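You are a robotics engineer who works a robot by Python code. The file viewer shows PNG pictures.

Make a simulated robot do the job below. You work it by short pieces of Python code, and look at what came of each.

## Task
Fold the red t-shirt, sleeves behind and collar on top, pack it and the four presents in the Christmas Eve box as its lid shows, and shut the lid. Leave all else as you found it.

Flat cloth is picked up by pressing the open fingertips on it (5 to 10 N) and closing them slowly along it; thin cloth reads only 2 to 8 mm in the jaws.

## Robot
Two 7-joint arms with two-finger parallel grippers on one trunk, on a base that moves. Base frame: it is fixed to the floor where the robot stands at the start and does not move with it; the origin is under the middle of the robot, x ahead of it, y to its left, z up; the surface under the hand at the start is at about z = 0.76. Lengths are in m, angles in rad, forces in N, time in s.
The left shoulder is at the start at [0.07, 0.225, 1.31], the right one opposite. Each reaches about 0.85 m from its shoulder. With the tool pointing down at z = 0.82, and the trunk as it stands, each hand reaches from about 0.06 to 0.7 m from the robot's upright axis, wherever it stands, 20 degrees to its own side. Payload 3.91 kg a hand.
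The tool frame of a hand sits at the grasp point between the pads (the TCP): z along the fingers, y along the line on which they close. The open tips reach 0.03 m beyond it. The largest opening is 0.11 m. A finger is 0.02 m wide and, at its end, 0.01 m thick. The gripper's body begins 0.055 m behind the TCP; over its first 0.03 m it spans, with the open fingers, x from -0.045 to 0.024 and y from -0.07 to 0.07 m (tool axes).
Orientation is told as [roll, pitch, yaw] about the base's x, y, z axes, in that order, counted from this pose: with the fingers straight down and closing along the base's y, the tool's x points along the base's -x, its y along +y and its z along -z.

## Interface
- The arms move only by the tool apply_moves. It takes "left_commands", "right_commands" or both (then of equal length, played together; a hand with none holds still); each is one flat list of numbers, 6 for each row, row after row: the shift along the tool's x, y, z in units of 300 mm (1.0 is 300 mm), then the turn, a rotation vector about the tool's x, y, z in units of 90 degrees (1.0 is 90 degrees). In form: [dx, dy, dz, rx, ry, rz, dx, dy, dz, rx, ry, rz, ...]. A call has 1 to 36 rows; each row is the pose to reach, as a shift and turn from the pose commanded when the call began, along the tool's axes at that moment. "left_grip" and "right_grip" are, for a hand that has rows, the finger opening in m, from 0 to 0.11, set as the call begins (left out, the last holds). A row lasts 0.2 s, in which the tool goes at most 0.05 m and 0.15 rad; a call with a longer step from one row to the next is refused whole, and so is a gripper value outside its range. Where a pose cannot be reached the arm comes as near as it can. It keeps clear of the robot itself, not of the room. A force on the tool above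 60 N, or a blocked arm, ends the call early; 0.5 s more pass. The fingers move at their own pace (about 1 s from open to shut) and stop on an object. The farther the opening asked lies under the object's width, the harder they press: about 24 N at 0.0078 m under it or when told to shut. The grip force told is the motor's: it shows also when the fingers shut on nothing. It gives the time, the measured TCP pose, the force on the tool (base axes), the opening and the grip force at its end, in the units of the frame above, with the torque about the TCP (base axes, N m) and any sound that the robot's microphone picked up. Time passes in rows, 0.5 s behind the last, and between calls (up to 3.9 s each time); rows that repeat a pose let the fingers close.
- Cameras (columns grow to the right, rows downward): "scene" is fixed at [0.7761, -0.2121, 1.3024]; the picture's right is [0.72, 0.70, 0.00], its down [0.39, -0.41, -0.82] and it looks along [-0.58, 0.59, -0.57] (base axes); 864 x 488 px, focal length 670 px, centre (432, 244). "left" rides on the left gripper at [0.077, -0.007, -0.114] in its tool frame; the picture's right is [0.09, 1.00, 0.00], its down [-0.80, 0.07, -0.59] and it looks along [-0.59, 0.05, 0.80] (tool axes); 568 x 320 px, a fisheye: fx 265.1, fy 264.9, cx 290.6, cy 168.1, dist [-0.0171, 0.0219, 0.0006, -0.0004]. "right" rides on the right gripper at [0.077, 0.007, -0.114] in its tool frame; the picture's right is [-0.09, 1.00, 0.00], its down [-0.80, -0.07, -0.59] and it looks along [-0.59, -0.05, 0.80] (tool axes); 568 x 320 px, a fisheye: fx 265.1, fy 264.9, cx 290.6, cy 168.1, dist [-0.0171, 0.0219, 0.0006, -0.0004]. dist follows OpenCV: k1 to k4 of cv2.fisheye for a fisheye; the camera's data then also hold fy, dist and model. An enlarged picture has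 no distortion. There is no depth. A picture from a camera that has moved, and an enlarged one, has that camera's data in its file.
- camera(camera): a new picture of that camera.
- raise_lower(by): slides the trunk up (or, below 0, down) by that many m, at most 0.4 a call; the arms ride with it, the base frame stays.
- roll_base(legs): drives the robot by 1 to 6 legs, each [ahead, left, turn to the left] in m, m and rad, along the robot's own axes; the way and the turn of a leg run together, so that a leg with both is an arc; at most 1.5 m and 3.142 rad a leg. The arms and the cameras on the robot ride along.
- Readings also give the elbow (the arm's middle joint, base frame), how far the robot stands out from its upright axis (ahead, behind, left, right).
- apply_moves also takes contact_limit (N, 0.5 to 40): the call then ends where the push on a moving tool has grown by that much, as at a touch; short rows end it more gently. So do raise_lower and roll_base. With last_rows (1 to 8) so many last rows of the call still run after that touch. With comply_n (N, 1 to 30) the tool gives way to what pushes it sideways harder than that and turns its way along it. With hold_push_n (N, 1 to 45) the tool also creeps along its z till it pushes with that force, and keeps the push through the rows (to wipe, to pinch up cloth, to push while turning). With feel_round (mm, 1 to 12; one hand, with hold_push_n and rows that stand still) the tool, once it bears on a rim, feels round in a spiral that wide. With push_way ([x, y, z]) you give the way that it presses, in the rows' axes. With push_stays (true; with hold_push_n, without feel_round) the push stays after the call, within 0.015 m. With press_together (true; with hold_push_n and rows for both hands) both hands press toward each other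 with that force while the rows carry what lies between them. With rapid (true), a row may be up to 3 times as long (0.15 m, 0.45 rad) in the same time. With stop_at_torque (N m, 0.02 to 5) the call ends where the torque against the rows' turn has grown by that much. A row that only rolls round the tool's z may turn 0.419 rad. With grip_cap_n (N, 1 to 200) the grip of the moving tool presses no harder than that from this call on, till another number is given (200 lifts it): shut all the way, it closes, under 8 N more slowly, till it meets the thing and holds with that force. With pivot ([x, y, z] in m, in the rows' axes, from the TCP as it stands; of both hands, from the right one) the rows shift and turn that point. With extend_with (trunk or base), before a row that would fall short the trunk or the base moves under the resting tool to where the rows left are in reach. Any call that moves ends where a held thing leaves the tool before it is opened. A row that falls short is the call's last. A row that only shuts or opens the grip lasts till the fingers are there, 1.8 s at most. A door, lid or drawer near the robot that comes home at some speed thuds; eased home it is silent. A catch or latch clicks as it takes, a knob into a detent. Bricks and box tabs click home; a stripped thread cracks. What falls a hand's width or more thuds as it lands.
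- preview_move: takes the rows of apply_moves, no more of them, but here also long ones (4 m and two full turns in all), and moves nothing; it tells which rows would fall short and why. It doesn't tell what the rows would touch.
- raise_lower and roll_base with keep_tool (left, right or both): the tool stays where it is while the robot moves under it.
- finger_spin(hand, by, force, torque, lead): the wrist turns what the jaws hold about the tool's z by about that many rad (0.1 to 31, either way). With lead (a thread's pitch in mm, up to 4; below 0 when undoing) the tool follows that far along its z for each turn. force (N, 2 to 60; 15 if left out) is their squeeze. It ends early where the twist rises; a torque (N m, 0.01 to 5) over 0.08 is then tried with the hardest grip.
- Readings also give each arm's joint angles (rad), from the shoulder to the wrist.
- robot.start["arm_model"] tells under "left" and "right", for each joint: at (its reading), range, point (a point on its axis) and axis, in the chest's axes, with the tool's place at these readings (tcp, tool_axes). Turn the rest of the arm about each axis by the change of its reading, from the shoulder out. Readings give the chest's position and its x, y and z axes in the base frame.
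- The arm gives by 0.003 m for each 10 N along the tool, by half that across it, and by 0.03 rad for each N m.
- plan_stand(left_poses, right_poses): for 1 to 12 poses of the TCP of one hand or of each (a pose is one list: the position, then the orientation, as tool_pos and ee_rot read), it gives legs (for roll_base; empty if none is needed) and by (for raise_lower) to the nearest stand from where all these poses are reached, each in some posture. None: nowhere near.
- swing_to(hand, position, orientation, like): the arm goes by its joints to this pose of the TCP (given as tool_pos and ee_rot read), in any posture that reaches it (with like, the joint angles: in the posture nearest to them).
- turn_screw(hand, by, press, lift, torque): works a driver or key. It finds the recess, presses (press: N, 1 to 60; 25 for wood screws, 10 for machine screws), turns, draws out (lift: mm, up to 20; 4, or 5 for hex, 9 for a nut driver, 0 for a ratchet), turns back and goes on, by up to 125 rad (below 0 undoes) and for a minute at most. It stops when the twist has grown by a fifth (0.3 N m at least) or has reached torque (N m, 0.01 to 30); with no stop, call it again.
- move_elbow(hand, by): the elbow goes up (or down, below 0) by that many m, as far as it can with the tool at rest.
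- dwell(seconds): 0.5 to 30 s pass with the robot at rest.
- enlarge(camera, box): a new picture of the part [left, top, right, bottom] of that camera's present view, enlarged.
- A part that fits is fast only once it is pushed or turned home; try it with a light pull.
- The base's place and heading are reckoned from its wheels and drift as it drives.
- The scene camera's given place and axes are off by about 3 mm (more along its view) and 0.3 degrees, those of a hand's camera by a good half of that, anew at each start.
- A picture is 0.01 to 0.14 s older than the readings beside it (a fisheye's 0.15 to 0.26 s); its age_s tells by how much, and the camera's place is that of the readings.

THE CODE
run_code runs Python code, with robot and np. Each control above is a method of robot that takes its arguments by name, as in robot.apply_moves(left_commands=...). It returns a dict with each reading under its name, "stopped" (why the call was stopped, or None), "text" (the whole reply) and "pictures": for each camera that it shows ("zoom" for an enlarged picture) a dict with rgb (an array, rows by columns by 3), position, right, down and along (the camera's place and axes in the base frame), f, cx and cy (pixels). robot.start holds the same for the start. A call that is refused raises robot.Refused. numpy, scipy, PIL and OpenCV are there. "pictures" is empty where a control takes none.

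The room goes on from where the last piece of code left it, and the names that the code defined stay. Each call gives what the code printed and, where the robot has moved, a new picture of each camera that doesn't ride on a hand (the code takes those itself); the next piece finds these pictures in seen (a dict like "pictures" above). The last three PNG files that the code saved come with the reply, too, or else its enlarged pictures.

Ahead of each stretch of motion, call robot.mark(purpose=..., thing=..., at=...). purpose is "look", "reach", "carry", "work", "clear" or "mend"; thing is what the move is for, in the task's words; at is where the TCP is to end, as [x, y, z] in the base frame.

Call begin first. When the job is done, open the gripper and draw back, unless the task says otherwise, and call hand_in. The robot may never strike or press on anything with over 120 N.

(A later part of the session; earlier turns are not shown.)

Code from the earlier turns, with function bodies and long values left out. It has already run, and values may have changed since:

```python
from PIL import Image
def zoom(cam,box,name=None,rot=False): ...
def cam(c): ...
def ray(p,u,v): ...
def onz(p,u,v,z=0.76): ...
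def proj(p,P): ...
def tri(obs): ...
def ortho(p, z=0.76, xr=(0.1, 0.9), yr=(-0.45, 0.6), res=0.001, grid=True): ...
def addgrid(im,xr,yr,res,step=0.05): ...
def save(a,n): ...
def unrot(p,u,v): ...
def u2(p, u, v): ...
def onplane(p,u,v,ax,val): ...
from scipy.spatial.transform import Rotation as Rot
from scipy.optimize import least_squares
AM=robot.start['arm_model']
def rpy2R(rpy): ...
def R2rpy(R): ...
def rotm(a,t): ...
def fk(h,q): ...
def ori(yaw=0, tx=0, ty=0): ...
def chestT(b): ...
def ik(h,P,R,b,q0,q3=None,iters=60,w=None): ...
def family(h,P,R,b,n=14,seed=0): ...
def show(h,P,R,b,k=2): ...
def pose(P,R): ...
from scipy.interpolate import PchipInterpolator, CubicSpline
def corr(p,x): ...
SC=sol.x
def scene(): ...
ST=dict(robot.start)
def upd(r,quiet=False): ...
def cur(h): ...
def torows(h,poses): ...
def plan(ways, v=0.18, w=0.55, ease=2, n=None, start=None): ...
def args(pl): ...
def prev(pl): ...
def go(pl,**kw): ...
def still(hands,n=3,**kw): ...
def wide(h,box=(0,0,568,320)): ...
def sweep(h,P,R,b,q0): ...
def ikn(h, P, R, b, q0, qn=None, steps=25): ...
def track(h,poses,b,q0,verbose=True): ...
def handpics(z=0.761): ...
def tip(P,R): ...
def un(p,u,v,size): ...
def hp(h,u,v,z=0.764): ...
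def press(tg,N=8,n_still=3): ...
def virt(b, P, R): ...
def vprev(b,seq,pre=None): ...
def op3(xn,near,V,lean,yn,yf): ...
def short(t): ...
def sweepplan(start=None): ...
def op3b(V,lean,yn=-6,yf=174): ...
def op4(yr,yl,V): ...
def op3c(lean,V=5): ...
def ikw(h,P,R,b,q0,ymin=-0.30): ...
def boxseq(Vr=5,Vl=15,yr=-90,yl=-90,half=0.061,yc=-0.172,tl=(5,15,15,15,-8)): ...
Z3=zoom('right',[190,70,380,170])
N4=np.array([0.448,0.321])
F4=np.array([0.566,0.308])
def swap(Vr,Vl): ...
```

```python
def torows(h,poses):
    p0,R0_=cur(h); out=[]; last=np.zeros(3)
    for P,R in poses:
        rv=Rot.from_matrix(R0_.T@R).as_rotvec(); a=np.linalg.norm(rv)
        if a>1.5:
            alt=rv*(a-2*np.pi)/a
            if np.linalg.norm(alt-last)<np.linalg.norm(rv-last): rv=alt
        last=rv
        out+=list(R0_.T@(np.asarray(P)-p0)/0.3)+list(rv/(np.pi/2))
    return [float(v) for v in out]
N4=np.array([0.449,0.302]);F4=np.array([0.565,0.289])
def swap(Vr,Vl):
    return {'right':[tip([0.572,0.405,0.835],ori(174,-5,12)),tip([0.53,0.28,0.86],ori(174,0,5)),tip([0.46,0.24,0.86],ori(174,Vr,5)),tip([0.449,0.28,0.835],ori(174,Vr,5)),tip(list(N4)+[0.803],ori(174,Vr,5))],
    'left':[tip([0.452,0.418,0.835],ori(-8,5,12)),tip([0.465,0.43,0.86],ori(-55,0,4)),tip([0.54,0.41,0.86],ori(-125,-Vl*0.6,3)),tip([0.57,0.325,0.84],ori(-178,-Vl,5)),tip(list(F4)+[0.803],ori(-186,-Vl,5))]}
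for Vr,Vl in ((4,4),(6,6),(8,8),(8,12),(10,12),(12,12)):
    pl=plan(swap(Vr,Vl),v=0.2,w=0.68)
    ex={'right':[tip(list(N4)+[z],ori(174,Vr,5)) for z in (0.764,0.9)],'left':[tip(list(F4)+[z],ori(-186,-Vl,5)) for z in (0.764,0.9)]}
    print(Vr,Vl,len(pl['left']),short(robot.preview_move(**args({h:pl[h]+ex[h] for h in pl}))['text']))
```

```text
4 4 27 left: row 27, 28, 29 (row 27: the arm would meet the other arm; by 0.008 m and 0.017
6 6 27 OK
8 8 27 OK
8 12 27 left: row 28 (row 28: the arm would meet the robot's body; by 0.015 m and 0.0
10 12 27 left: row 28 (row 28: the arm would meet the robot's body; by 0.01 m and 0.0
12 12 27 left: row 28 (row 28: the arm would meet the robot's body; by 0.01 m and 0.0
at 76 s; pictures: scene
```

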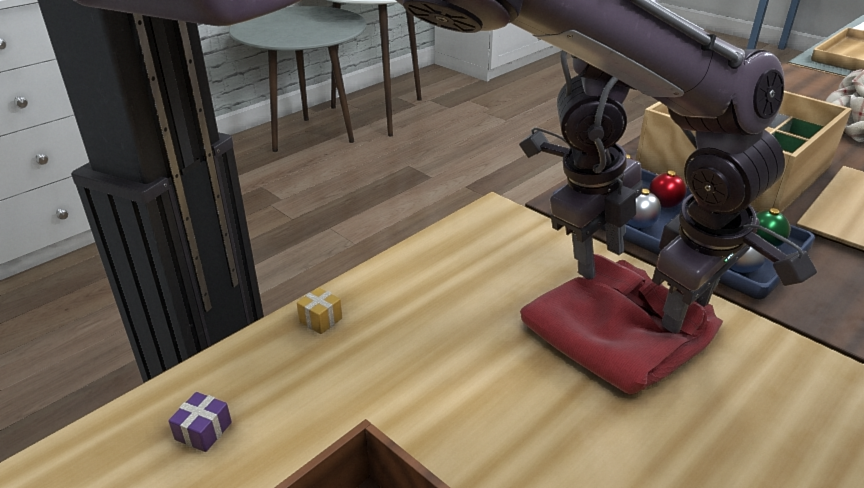

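```python
robot.mark(purpose='reach',thing='red t-shirt',at=[0.445,0.30,0.796])
pl=plan(swap(8,7.5),v=0.2,w=0.68); r=prev(pl)
if 'every row' in r['text']:
    r=go(pl)
    H=handpics()
    Z1=corr(zoom('scene',[480,240,760,410],'c.png'),SC)
```

```text
preview rows 27 : every row is in reach
t 82.3 stopped None
  left [0.5697, 0.2865, 0.8331] [-0.075, -0.14, 3.052] F [2.4, 0.2, 0.3] open 0.045 0.0 
      q [1.368, -0.164, -2.159, 0.876, -1.166, 0.208, -0.892] elb [0.388, 0.392, 1.242]
  right [0.4448, 0.2998, 0.8318] [-0.106, 0.126, 3.023] F [0.9, 0.7, 0.3] open 0.045 0.1 
      q [1.401, -0.04, -2.145, 1.546, -0.962, -0.321, 0.471] elb [0.517, 0.061, 1.25]
  >> left joints allow a turn about the tool's z of: [2.443, -3.84]
  >> right joints allow a turn about the tool's z of: [5.76, -1.92]
at 82 s; pictures: scene, a.png, b.png, c.png
```

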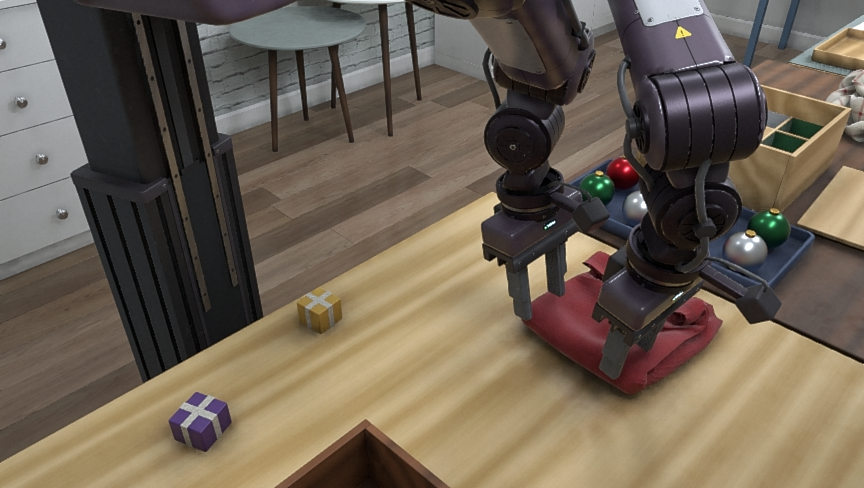

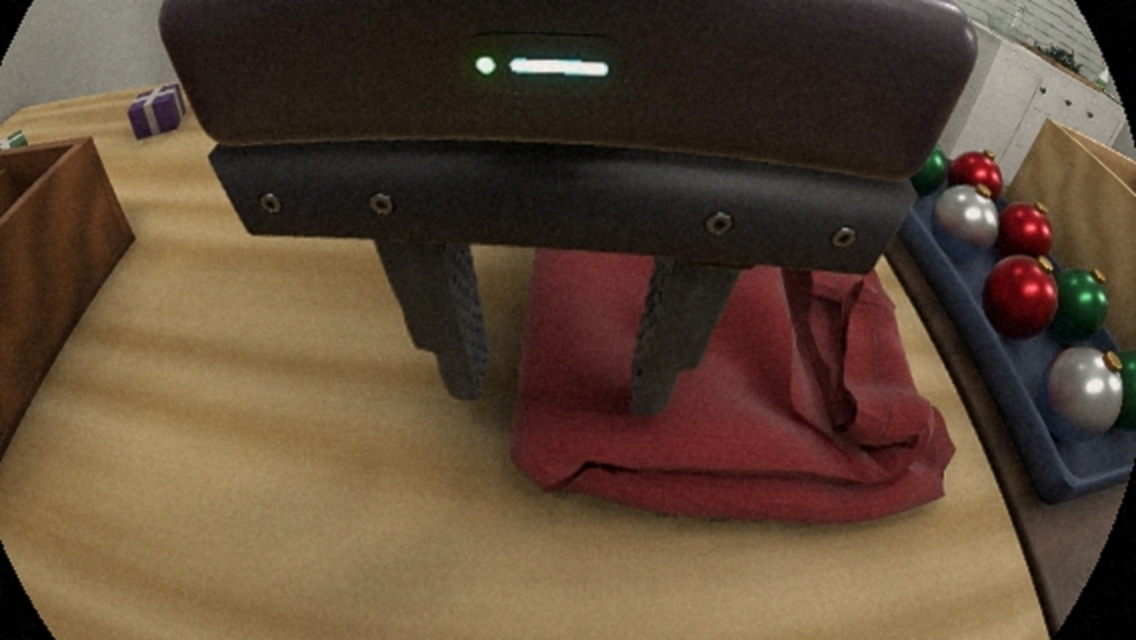

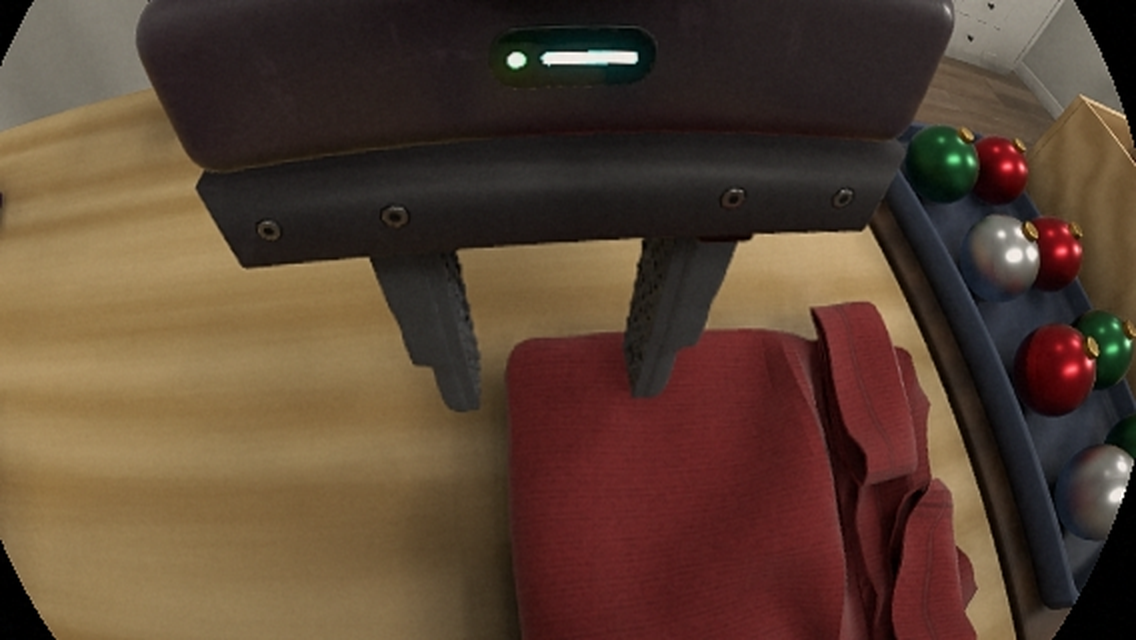

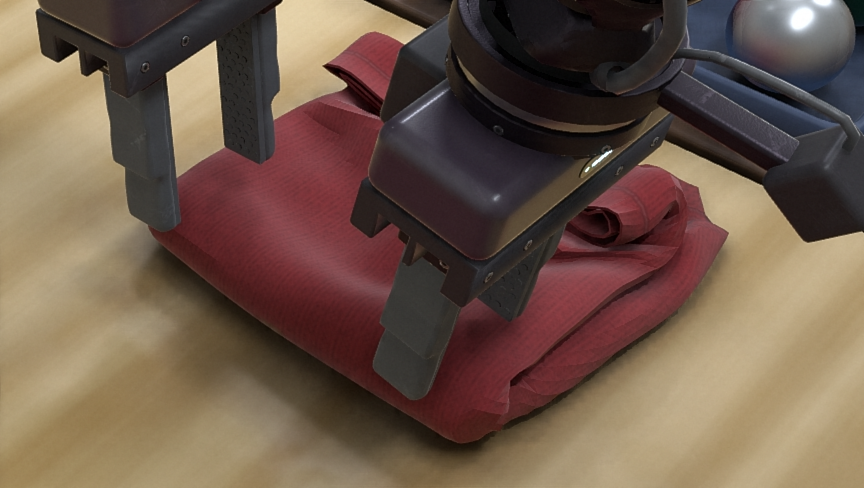

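```python
for z in (0.772,0.778):
    print(z,'L',hp('left',512,445,z),hp('left',521,370,z),hp('left',535,255,z),'corner',hp('left',548,490,z),hp('left',650,470,z+0.005))
    print(z,'R',hp('right',507,370,z),hp('right',510,450,z),hp('right',520,635,z),'corner',hp('right',530,339,z),hp('right',620,331,z))
```

```text
0.772 L [0.5723 0.2783 0.772 ] [0.5393 0.2807 0.772 ] [0.4715 0.2854 0.772 ] corner [0.5892 0.2908 0.772 ] [0.5838 0.325  0.777 ]
0.772 R [0.4313 0.2918 0.772 ] [0.4615 0.288  0.772 ] [0.5257 0.2799 0.772 ] corner [0.4199 0.3025 0.772 ] [0.4213 0.3383 0.772 ]
0.778 L [0.5756 0.2783 0.778 ] [0.5437 0.2806 0.778 ] [0.4785 0.2851 0.778 ] corner [0.5918 0.2903 0.778 ] [0.5867 0.3232 0.783 ]
0.778 R [0.4337 0.2912 0.778 ] [0.4629 0.2875 0.778 ] [0.525  0.2797 0.778 ] corner [0.4227 0.3015 0.778 ] [0.4241 0.3362 0.778 ]
at 82 s; pictures: none, as the robot has not moved
```

```python
N4=np.array([0.444,0.310]);F4=np.array([0.567,0.299])
TR=lambda z: tip(list(N4)+[z],ori(175,7,5)); TL=lambda z: tip(list(F4)+[z],ori(-185,-7,5))
pl={'right':[TR(0.797),TR(0.785),TR(0.774)]+[TR(0.769)]*4,'left':[TL(0.797),TL(0.785),TL(0.774)]+[TL(0.769)]*4}
r=prev(pl)
if 'every row' in r['text']:
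    r=go(pl,hold_push_n=9)
    Z2=zoom('left',[210,60,370,170]); Image.fromarray(Z2['rgb']).rotate(180).resize((900,900),Image.LANCZOS).save('a.png')
    Z3=zoom('right',[210,60,370,170]); Image.fromarray(Z3['rgb']).rotate(180).resize((900,900),Image.LANCZOS).save('b.png')
    Z1=corr(zoom('scene',[480,240,760,410],'c.png'),SC)
```

```text
preview rows 7 : every row is in reach
t 83.9 stopped None
  left [0.5708, 0.2974, 0.7968] [-0.091, -0.127, 3.063] F [-2.2, 2.8, 13.3] open 0.0454 0.6 
      q [1.274, -0.211, -2.224, 0.719, -1.112, 0.218, -0.941] elb [0.382, 0.376, 1.215]
  right [0.4415, 0.3082, 0.795] [-0.106, 0.12, 3.039] F [4.2, 0.6, 10.9] open 0.0454 0.3 
      q [1.314, -0.091, -2.189, 1.408, -0.895, -0.316, 0.391] elb [0.504, 0.071, 1.225]
  >> left joints allow a turn about the tool's z of: [2.269, -3.142]
  >> right joints allow a turn about the tool's z of: [5.585, -3.665]
at 87 s; pictures: scene, a.png, b.png, c.png
```

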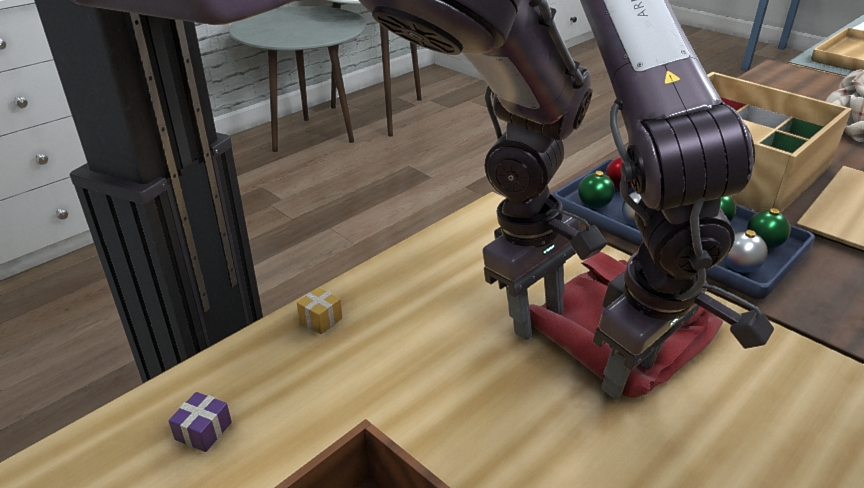

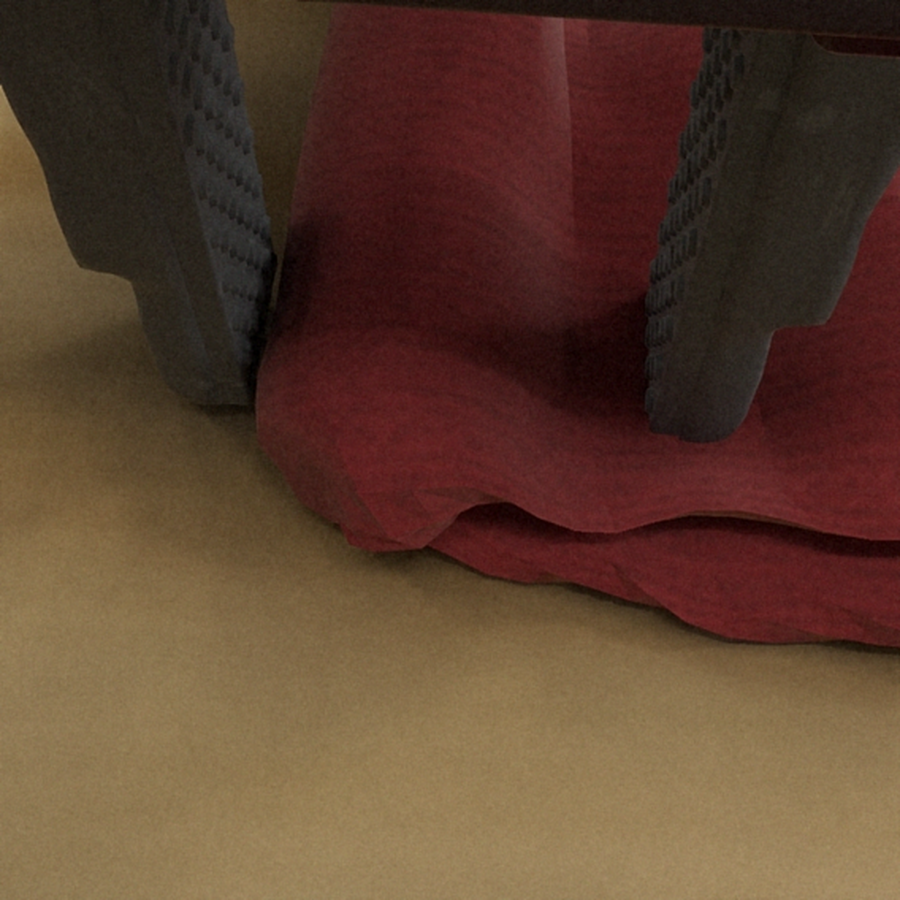

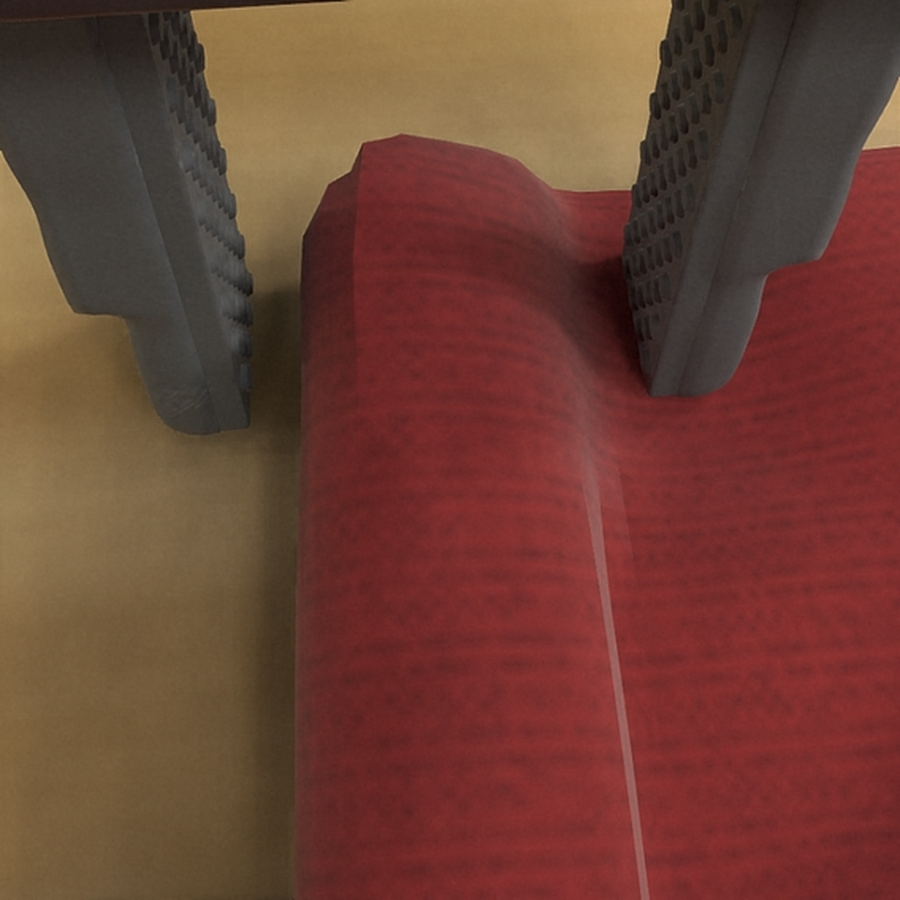

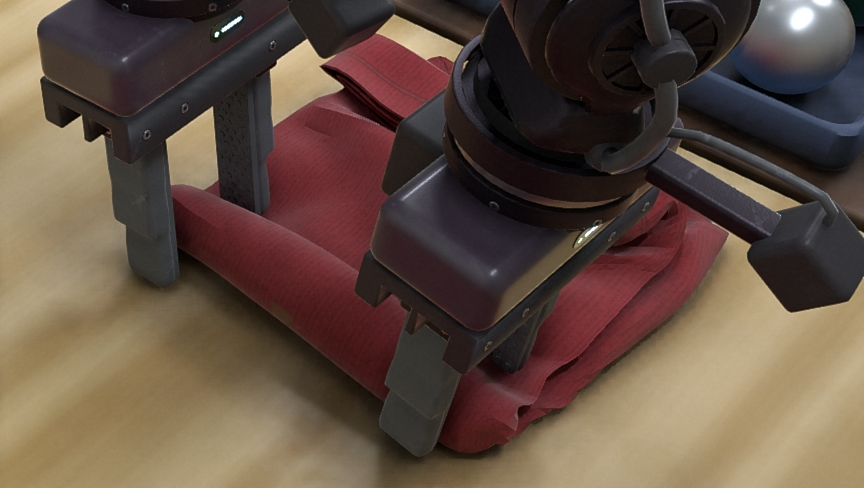

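```python
r=still(['left','right'],n=6,left_grip=0.0,right_grip=0.0,hold_push_n=9,grip_cap_n=24)
Z2=zoom('left',[210,60,370,170]); Image.fromarray(Z2['rgb']).rotate(180).resize((900,900),Image.LANCZOS).save('a.png')
Z3=zoom('right',[210,60,370,170]); Image.fromarray(Z3['rgb']).rotate(180).resize((900,900),Image.LANCZOS).save('b.png')
Z1=corr(zoom('scene',[480,240,760,410],'c.png'),SC)
```

```text
t 92.0 stopped None
  left [0.5713, 0.2966, 0.7987] [-0.08, -0.122, 3.063] F [1.9, 0.4, 8.7] open 0.0097 22.6 
      q [1.283, -0.195, -2.211, 0.745, -1.107, 0.209, -0.935] elb [0.382, 0.381, 1.217]
  right [0.4406, 0.3093, 0.7962] [-0.108, 0.12, 3.04] F [1.6, 0.8, 8.8] open 0.0083 17.1 
      q [1.314, -0.091, -2.185, 1.414, -0.897, -0.321, 0.393] elb [0.504, 0.071, 1.225]
  >> left joints allow a turn about the tool's z of: [2.269, -3.665]
  >> right joints allow a turn about the tool's z of: [5.585, -3.665]
at 95 s; pictures: scene, a.png, b.png, c.png
```

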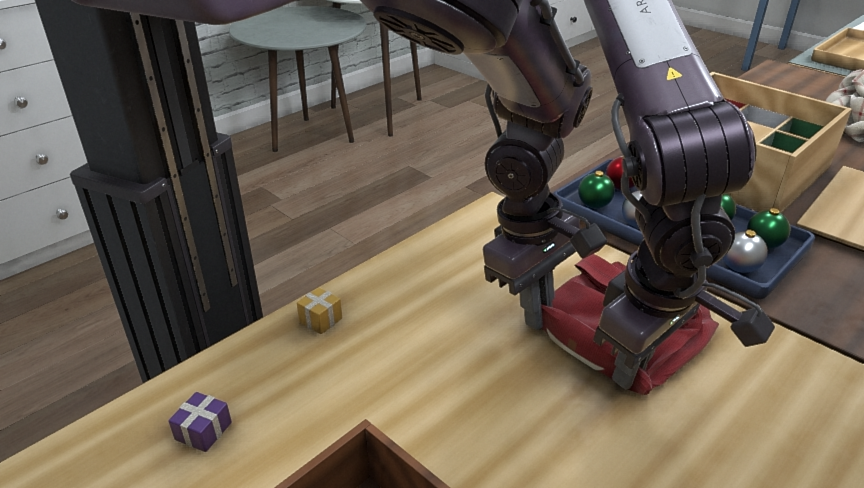

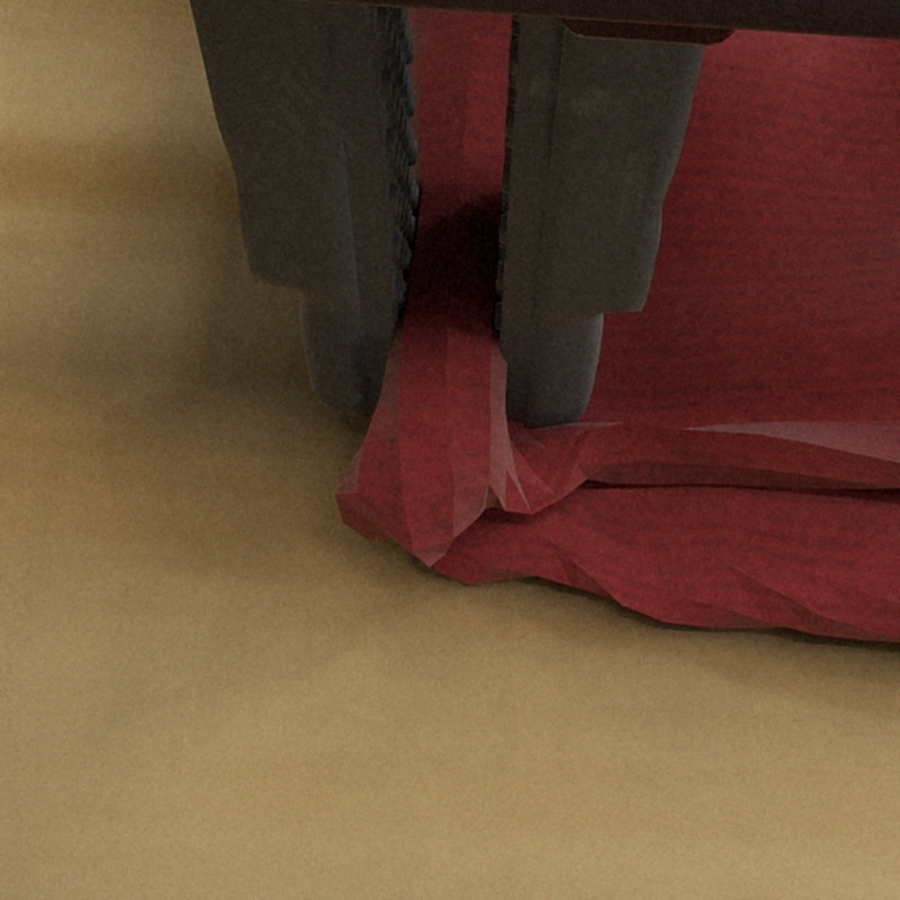

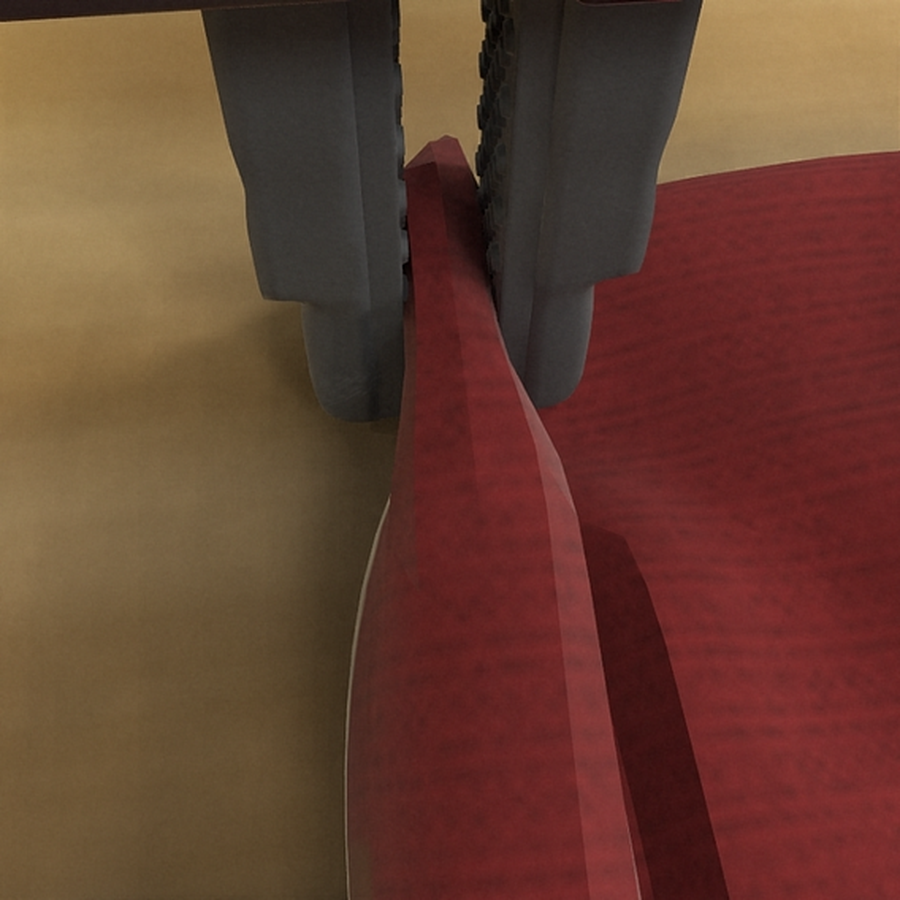

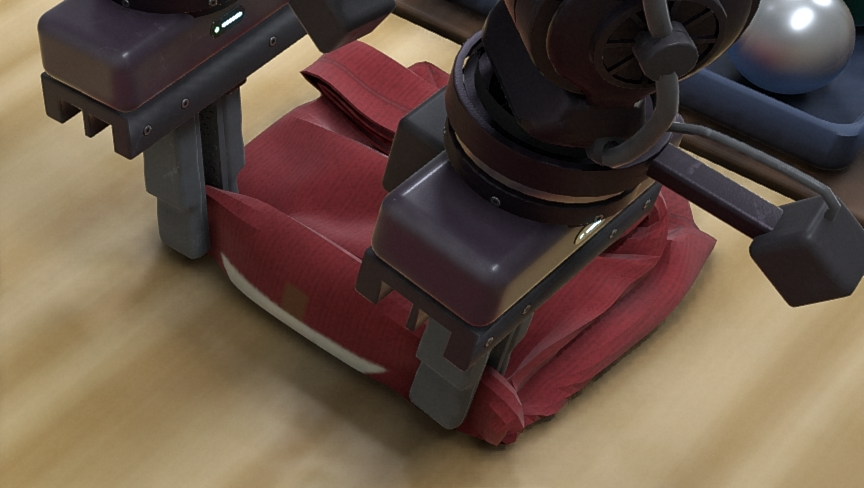

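```python
HH=0.0622
def pair(C,phi,t,Vr=7,Vl=7):
    Rz=rotm([0,0,1],np.radians(phi-270)); u=Rz@np.array([0,1.,0]); C=np.array(C,float)
    return {'right':tip(C-HH*u,Rz@ori(-90,t,Vr)),'left':tip(C+HH*u,Rz@ori(-90,t,-Vl))}
def pairpath(ks,sub=1):
    # ks rows: x,y,z,phi,t,Vr,Vl ; common smooth timing with the hands kept a fixed distance apart
    K=np.array(ks,float); return K
def pairplan(k0,ks,v=0.14,w=0.55,ease=2):
    K=np.array([k0]+ks,float)
    d=np.maximum(np.linalg.norm(np.diff(K[:,:3],axis=0),axis=1)/v,np.radians(np.hypot(np.diff(K[:,3]),np.diff(K[:,4])))/w); T=np.r_[0,np.cumsum(d)]
    f=PchipInterpolator(T,K); tt=np.linspace(0,T[-1],400); Q=f(tt)
    c=np.maximum(np.linalg.norm(np.diff(Q[:,:3],axis=0),axis=1)/v,np.radians(np.hypot(np.diff(Q[:,3]),np.diff(Q[:,4])))/w); Cc=np.r_[0,np.cumsum(c+1e-9)]
    N=max(2,int(np.ceil(Cc[-1]/0.2+ease))); wt=np.array([min(1,(i+1)/(ease+1),(N-i)/(ease+1)) for i in range(N)])
    Q=f(np.interp(np.cumsum(wt)/wt.sum()*Cc[-1],Cc,tt))
    ps=[pair(q[:3],*q[3:]) for q in Q]
    return {h:[p[h] for p in ps] for h in('left','right')}
def pairnow():
    T={h:cur(h)[0]+0.03*cur(h)[1][:,2] for h in('left','right')}; u=T['left']-T['right']
    return (T['left']+T['right'])/2,(np.degrees(np.arctan2(u[1],u[0]))+180)%360,np.linalg.norm(u)/2
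C,phi,hh=pairnow(); print(C,phi,hh)
k0=list(C)+[phi,-5,7,7]
ks=[[0.507,0.33,0.85,175,-5,7,7],[0.515,0.345,0.96,177,-2,7,7],[0.535,0.34,1.02,205,0,7,7],[0.59,0.32,1.055,285,0,7,7]]
pl=pairplan(k0,ks,w=0.6); r=prev(pl)
pl1=pairplan(k0,ks[:2]); r=prev(pl1)
```

```text
[0.5061701  0.30571534 0.76780375] 174.0407086728227 0.062037190005593136
preview rows 25 : every row is in reach
preview rows 10 : every row is in reach
at 100 s; pictures: scene
```

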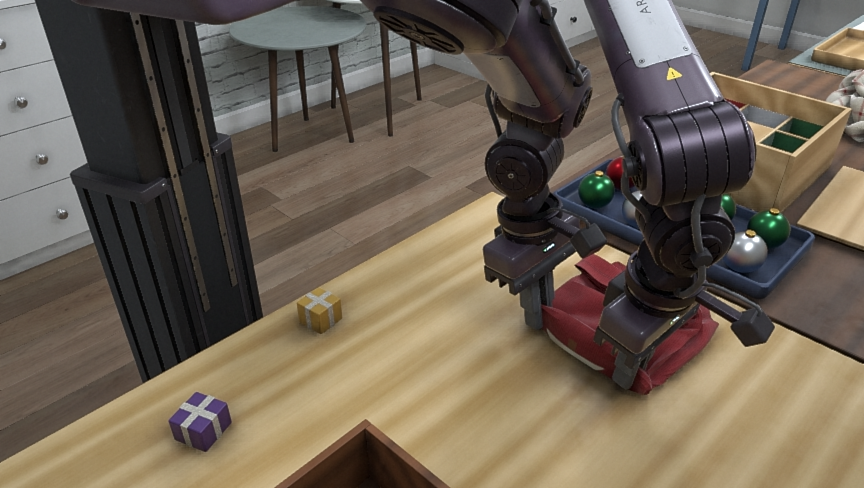

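```python
robot.mark(purpose='carry',thing='red t-shirt',at=[0.52,-0.235,0.82])
pl=pairplan(k0,ks[:2]+[[0.527,0.342,1.005,192,0,7,7]],v=0.13,w=0.55)
r=go(pl,left_grip=0.0,right_grip=0.0,grip_cap_n=200)
H=handpics()
Z1=corr(zoom('scene',[500,90,800,380],'c.png'),SC)
```

```text
t 104.6 stopped None
  left [0.5917, 0.3568, 1.0302] [0.002, -0.131, -2.934] F [-1.9, 1.8, -0.5] open 0.009 21.2 
      q [1.833, 0.136, -2.079, 1.246, -1.281, 0.497, -0.63] elb [0.364, 0.478, 1.378]
  right [0.4641, 0.329, 1.0302] [0.003, 0.112, -2.936] F [1.1, 2.5, -2.4] open 0.0079 15.8 
      q [1.874, -0.051, -1.913, 1.691, -1.22, 0.148, 0.305] elb [0.51, 0.064, 1.393]
  >> left joints allow a turn about the tool's z of: [2.618, -3.665]
  >> right joints allow a turn about the tool's z of: [2.793, -2.967]
at 105 s; pictures: scene, a.png, b.png, c.png
```

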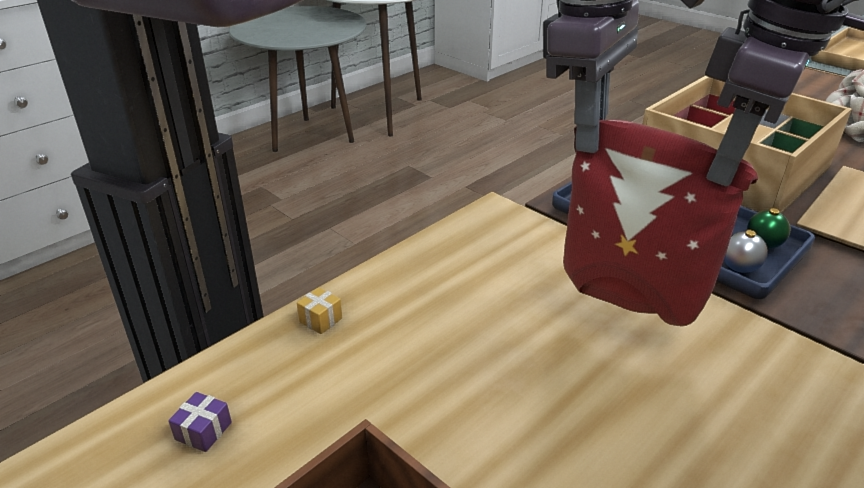

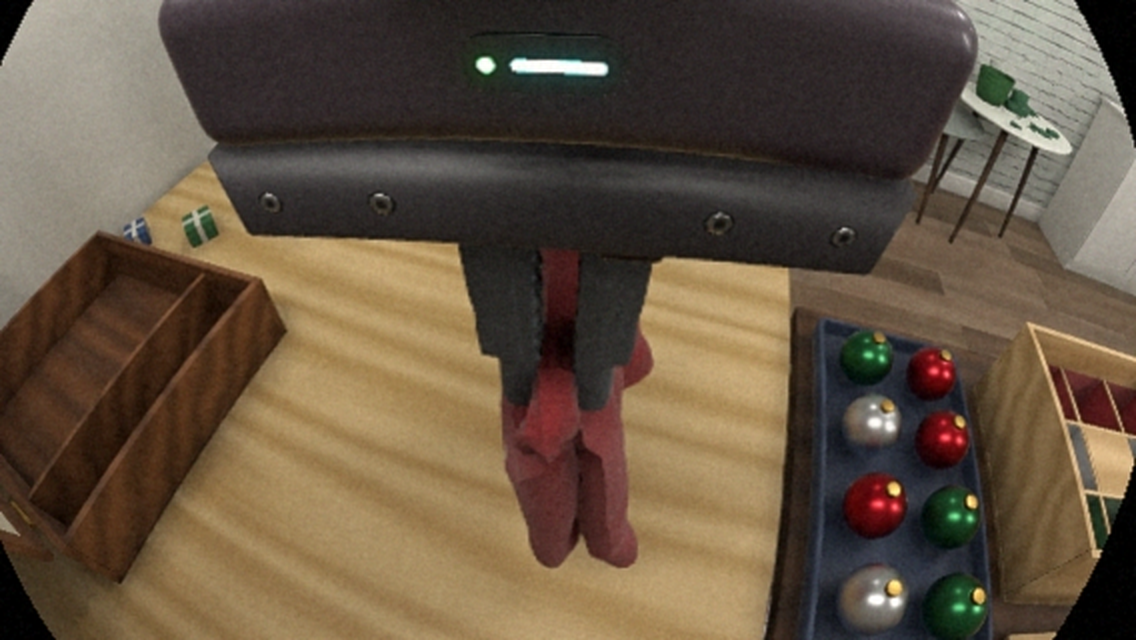

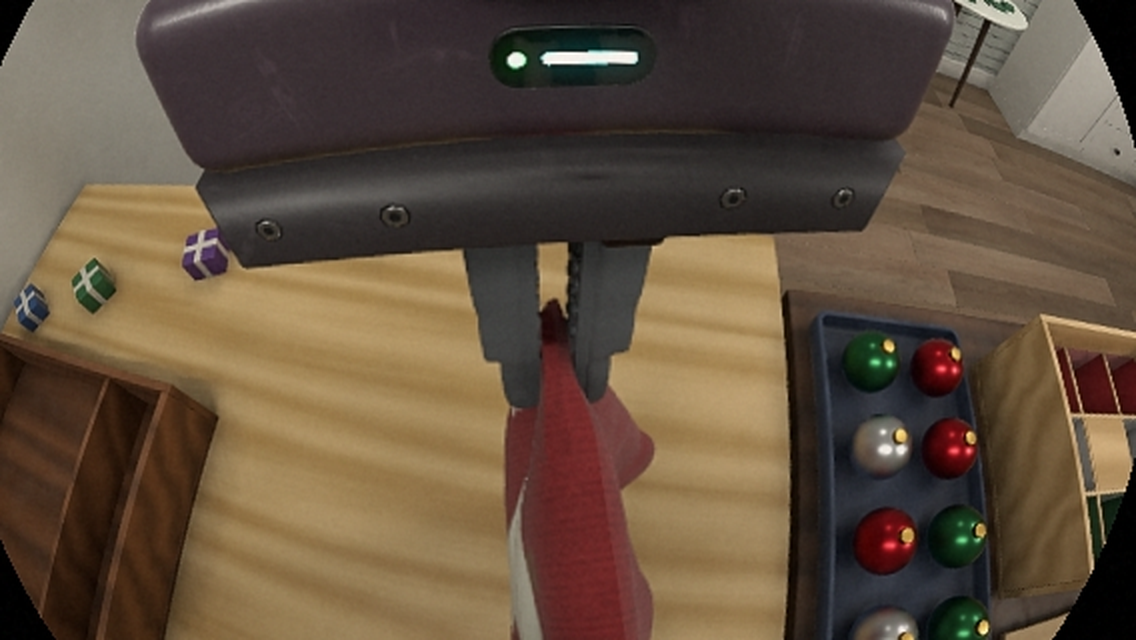

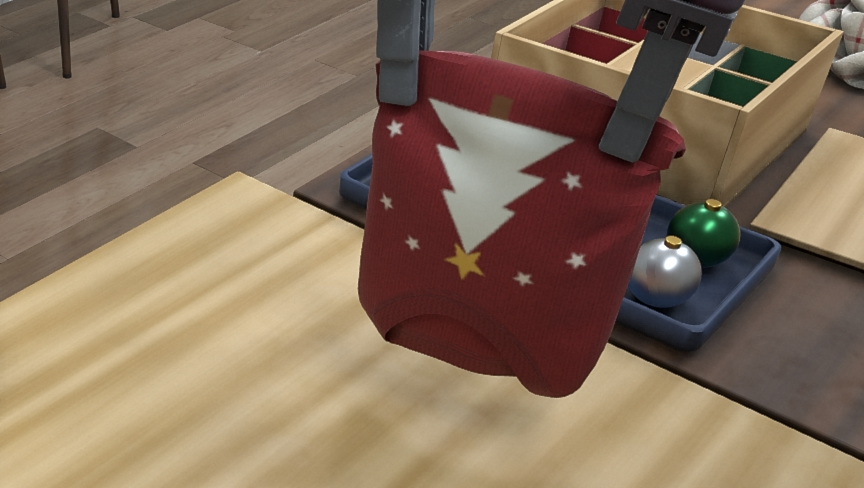

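```python
C,phi,hh=pairnow(); print(C,phi,hh)
u=rotm([0,0,1],np.radians(phi-270))@np.array([0,1.,0]); f=rotm([0,0,1],-np.pi/2)@u
def onvert(p,uu,vv,off):
    o,d=ray(p,uu,vv); X=o+d*((C+f*off-o)@f)/(d@f); return np.round([(X-C)@u,X[2]-C[2]],3)
for n,(a,b_,off) in dict(apex=(505,66,0.0),trunk=(502,97,0.01),treebase=(500,118,0.013),star=(464,261,0.015),neckR=(385,340,0.005),neckL=(520,380,0.005),botL=(560,397,0.0),edgeR=(360,295,0.0),edgeL=(615,330,0.005),topR=(377,70,0),topL=(684,150,0),tipR=(398,105,0.01),tipL=(620,160,0.01)).items(): print(n,onvert(Z1,a,b_,off))
Z2=zoom('left',[230,10,340,130]); Image.fromarray(Z2['rgb']).rotate(180).resize((900,900),Image.LANCZOS).save('a.png')
k0=list(C)+[phi,0,7,7]
pl=pairplan(k0,[[0.55,0.335,1.04,225,0,7,7],[0.59,0.32,1.06,290,0,7,7]],w=0.55); r=prev(pl)
```

```text
[0.52763923 0.342765   1.0004226 ] 192.33131288311506 0.06166110040710987
apex [-0.006  0.03 ]
trunk [-0.002  0.016]
treebase [-0.     0.005]
star [-0.004 -0.092]
neckR [-0.047 -0.179]
neckL [ 0.043 -0.173]
botL [ 0.068 -0.179]
edgeR [-0.07  -0.153]
edgeL [ 0.088 -0.114]
topR [-0.079  0.009]
topL [0.094 0.006]
tipR [-0.06  -0.005]
tipL [ 0.066 -0.004]
preview rows 18 : every row is in reach
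at 105 s; pictures: scene, a.png
```

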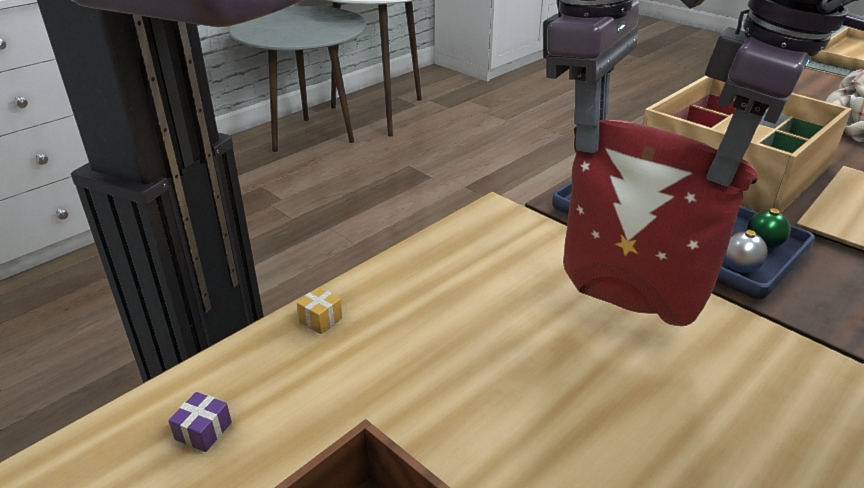

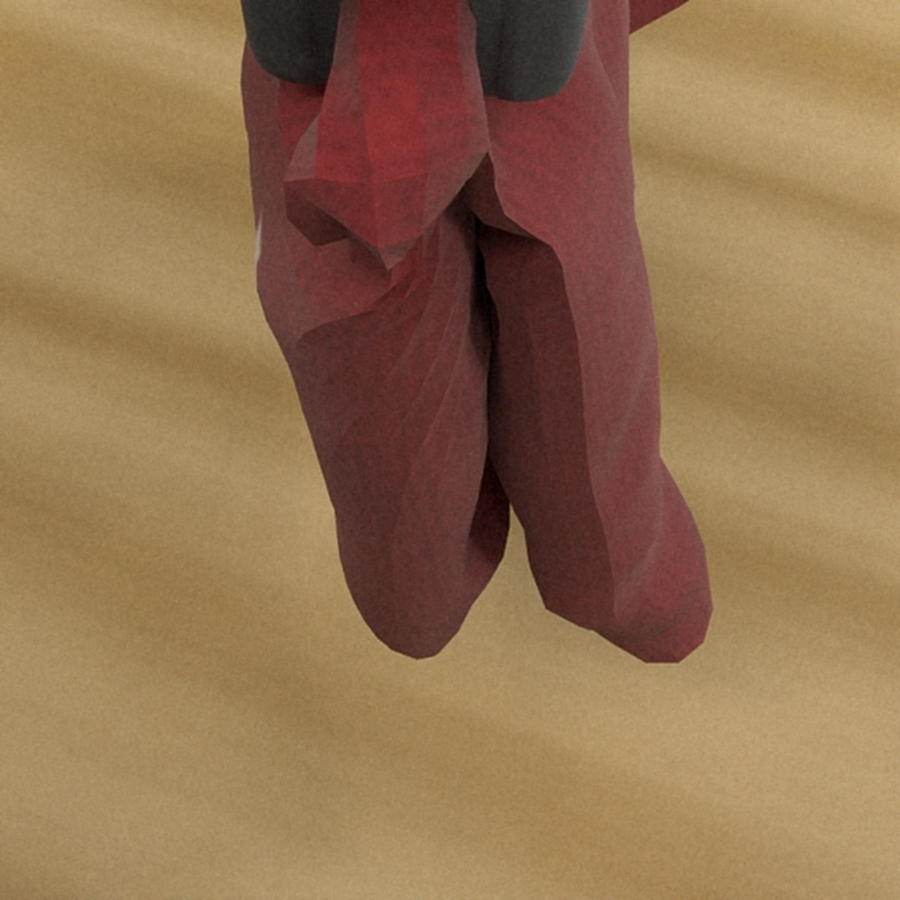

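```python
r=go(pl)
H=handpics()
Z1=corr(zoom('scene',[560,0,864,400],'c.png'),SC)
print(ST['robot x, y, heading'],ST['stands out'])
bx,by,hd=ST['robot x, y, heading']
for a in (-28,-32,-36):
    Rz=rotm([0,0,1],np.radians(a)-hd); o=np.array([bx,by,0])
    print(a,[ (k,(Rz@(np.array(ST[k])-o)+o).round(3)) for k in('right_elbow','right_tool_pos','left_tool_pos')])
```

```text
t 109.3 stopped None
  left [0.5667, 0.3816, 1.0899] [0.004, -0.126, -1.222] F [0.3, 1.2, 0.2] open 0.0083 19.9 
      q [1.902, 0.475, -1.894, 1.597, -1.274, 0.337, 1.136] elb [0.303, 0.559, 1.394]
  right [0.6125, 0.2581, 1.0908] [0.003, 0.115, -1.215] F [0.4, 0.4, -0.1] open 0.0076 14.9 
      q [2.142, 0.241, -2.238, 1.604, -0.906, 0.555, -1.759] elb [0.511, -0.032, 1.46]
  >> left joints allow a turn about the tool's z of: [4.363, -1.92]
  >> right joints allow a turn about the tool's z of: [5.061, -1.396]
[0.1091, 0.1235, 0.353] [0.58, 0.26, 0.42, 0.36]
-28 [('right_elbow', array([ 0.261, -0.28 ,  1.46 ])), ('right_tool_pos', array([ 0.545, -0.162,  1.091])), ('left_tool_pos', array([ 0.606, -0.046,  1.09 ]))]
-32 [('right_elbow', array([ 0.232, -0.289,  1.46 ])), ('right_tool_pos', array([ 0.524, -0.192,  1.091])), ('left_tool_pos', array([ 0.593, -0.08 ,  1.09 ]))]
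-36 [('right_elbow', array([ 0.203, -0.297,  1.46 ])), ('right_tool_pos', array([ 0.501, -0.22 ,  1.091])), ('left_tool_pos', array([ 0.578, -0.113,  1.09 ]))]
at 112 s; pictures: scene, a.png, b.png, c.png
```

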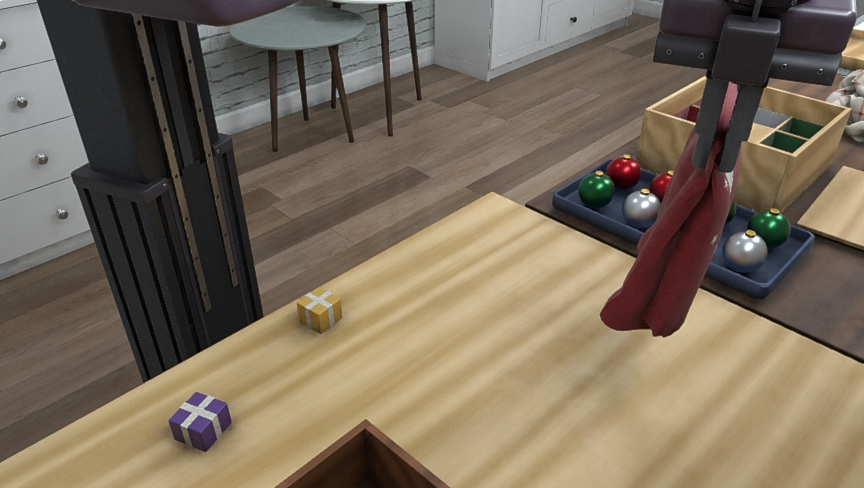

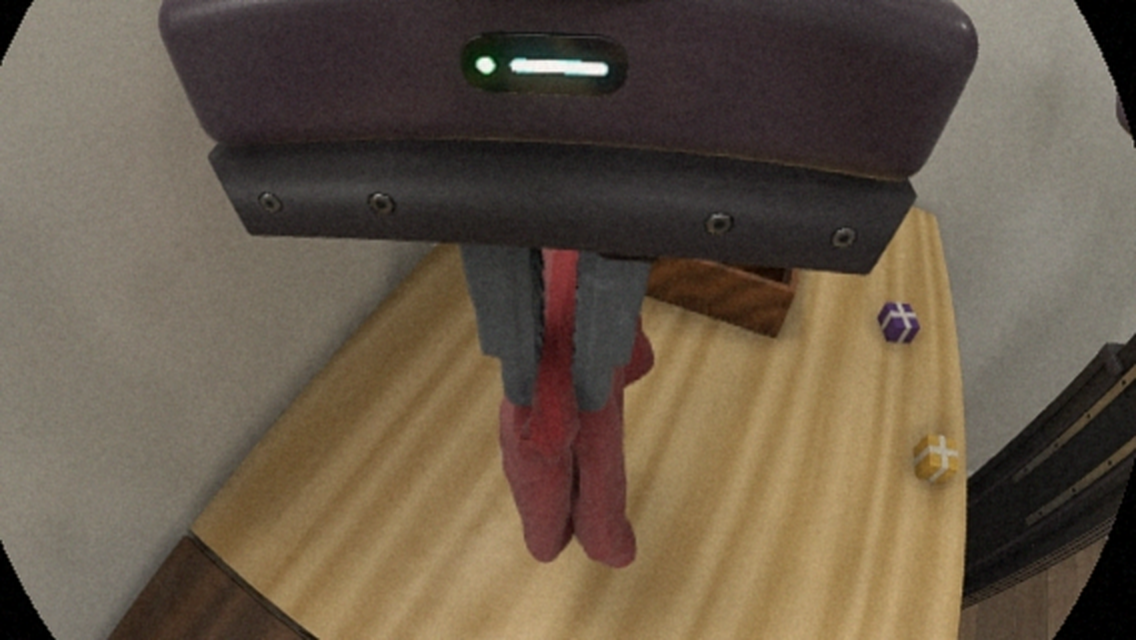

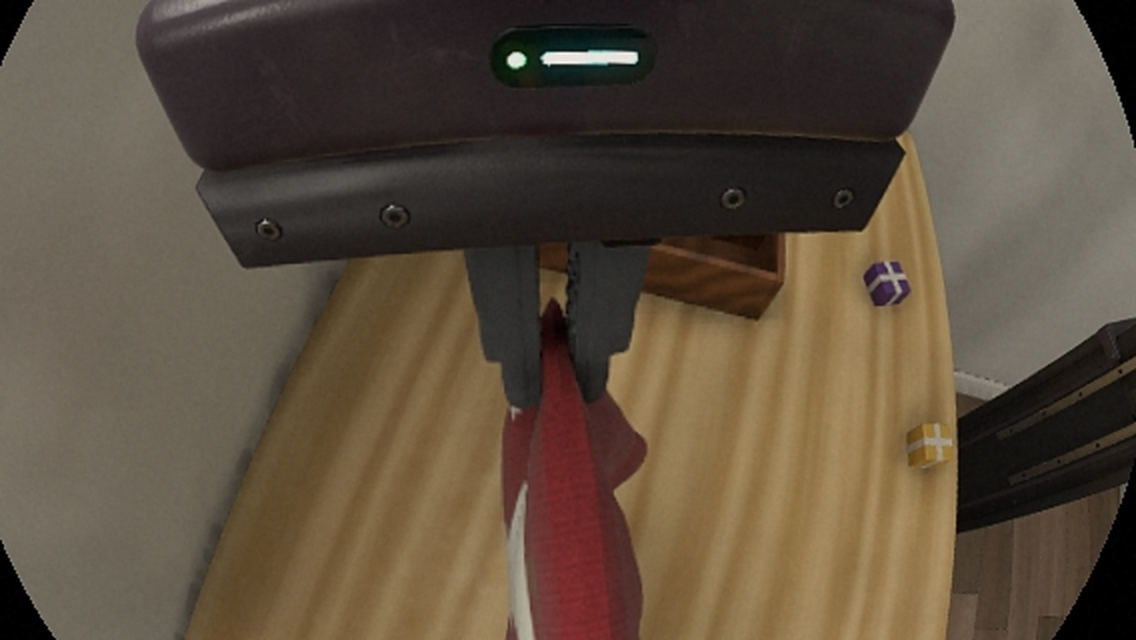

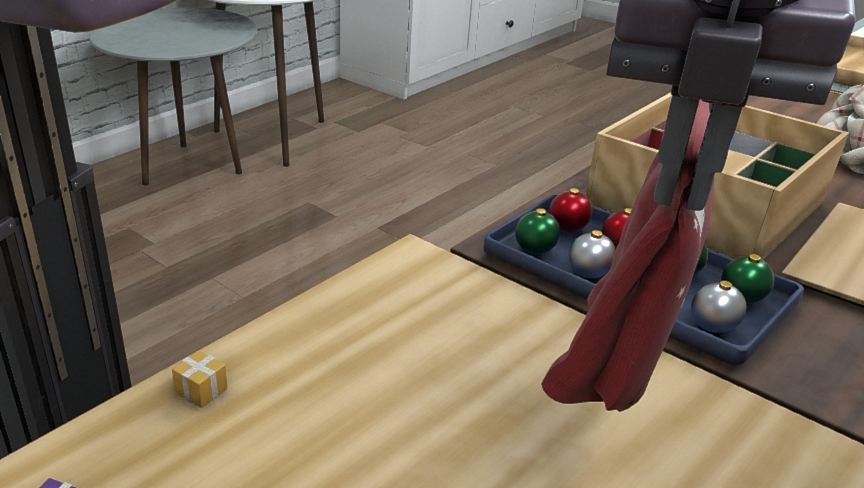

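```python
def layks(yc=-0.186,tl=(8,12,12,10)):
    return [[0.66,yc,1.05,270,tl[0],7,7],[0.715,yc,0.985,270,tl[1],7,7],[0.62,yc,0.878,270,tl[2],7,7],[0.527,yc,0.792,270,tl[3],7,7]]
def vq(b,ks):
    ps=[pair(k[:3],*k[3:]) for k in ks]; seq={h:[p[h] for p in ps] for h in('left','right')}
    t=short(vprev(b,seq,pre={'left':[],'right':[]}))
    q=np.array(ST['right_joint angles']); o=[]
    for P,R in seq['right']:
        q,e,pts=ik('right',P,R,b,q); o.append('%.2f(q3 %.1f q7 %.1f)'%(pts[3][1],q[2],q[6]))
    return t,' '.join(o)
for b in [(0.109,0.1235,-26,0),(0.109,0.1235,-29,0),(0.109,0.1235,-32,0),(0.125,0.125,-30,0),(0.125,0.125,-34,0),(0.125,0.135,-27,0)]:
    print(b,*vq(b,layks()))
```

```text
(0.109, 0.1235, -26, 0) OK -0.24(q3 -2.5 q7 -2.4) -0.21(q3 -2.6 q7 -2.4) -0.29(q3 -2.4 q7 -2.5) -0.32(q3 -2.5 q7 -2.5)
(0.109, 0.1235, -29, 0) OK -0.23(q3 -2.5 q7 -2.4) -0.18(q3 -2.6 q7 -2.6) -0.29(q3 -1.9 q7 -2.9) -0.33(q3 -2.0 q7 -2.9)
(0.109, 0.1235, -32, 0) right: row 2 (row 2: joint 3 at its end (1 is at the shoulder); by 0.025 m and 0.017 -0.22(q3 -2.5 q7 -2.4) -0.15(q3 -2.6 q7 -2.7) -0.16(q3 -2.3 q7 -3.0) -0.17(q3 -2.4 q7 -3.0)
(0.125, 0.125, -30, 0) OK -0.24(q3 -2.5 q7 -2.4) -0.21(q3 -2.6 q7 -2.4) -0.28(q3 -2.4 q7 -2.5) -0.32(q3 -2.5 q7 -2.5)
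(0.125, 0.125, -34, 0) right: row 2 (row 2: joint 3 at its end (1 is at the shoulder); by 0.01 m and 0.0 -0.22(q3 -2.5 q7 -2.4) -0.19(q3 -2.6 q7 -2.5) -0.28(q3 -2.2 q7 -2.7) -0.32(q3 -2.2 q7 -2.7)
(0.125, 0.135, -27, 0) OK -0.24(q3 -2.5 q7 -2.4) -0.22(q3 -2.5 q7 -2.4) -0.28(q3 -2.5 q7 -2.5) -0.31(q3 -2.5 q7 -2.5)
at 112 s; pictures: scene
```

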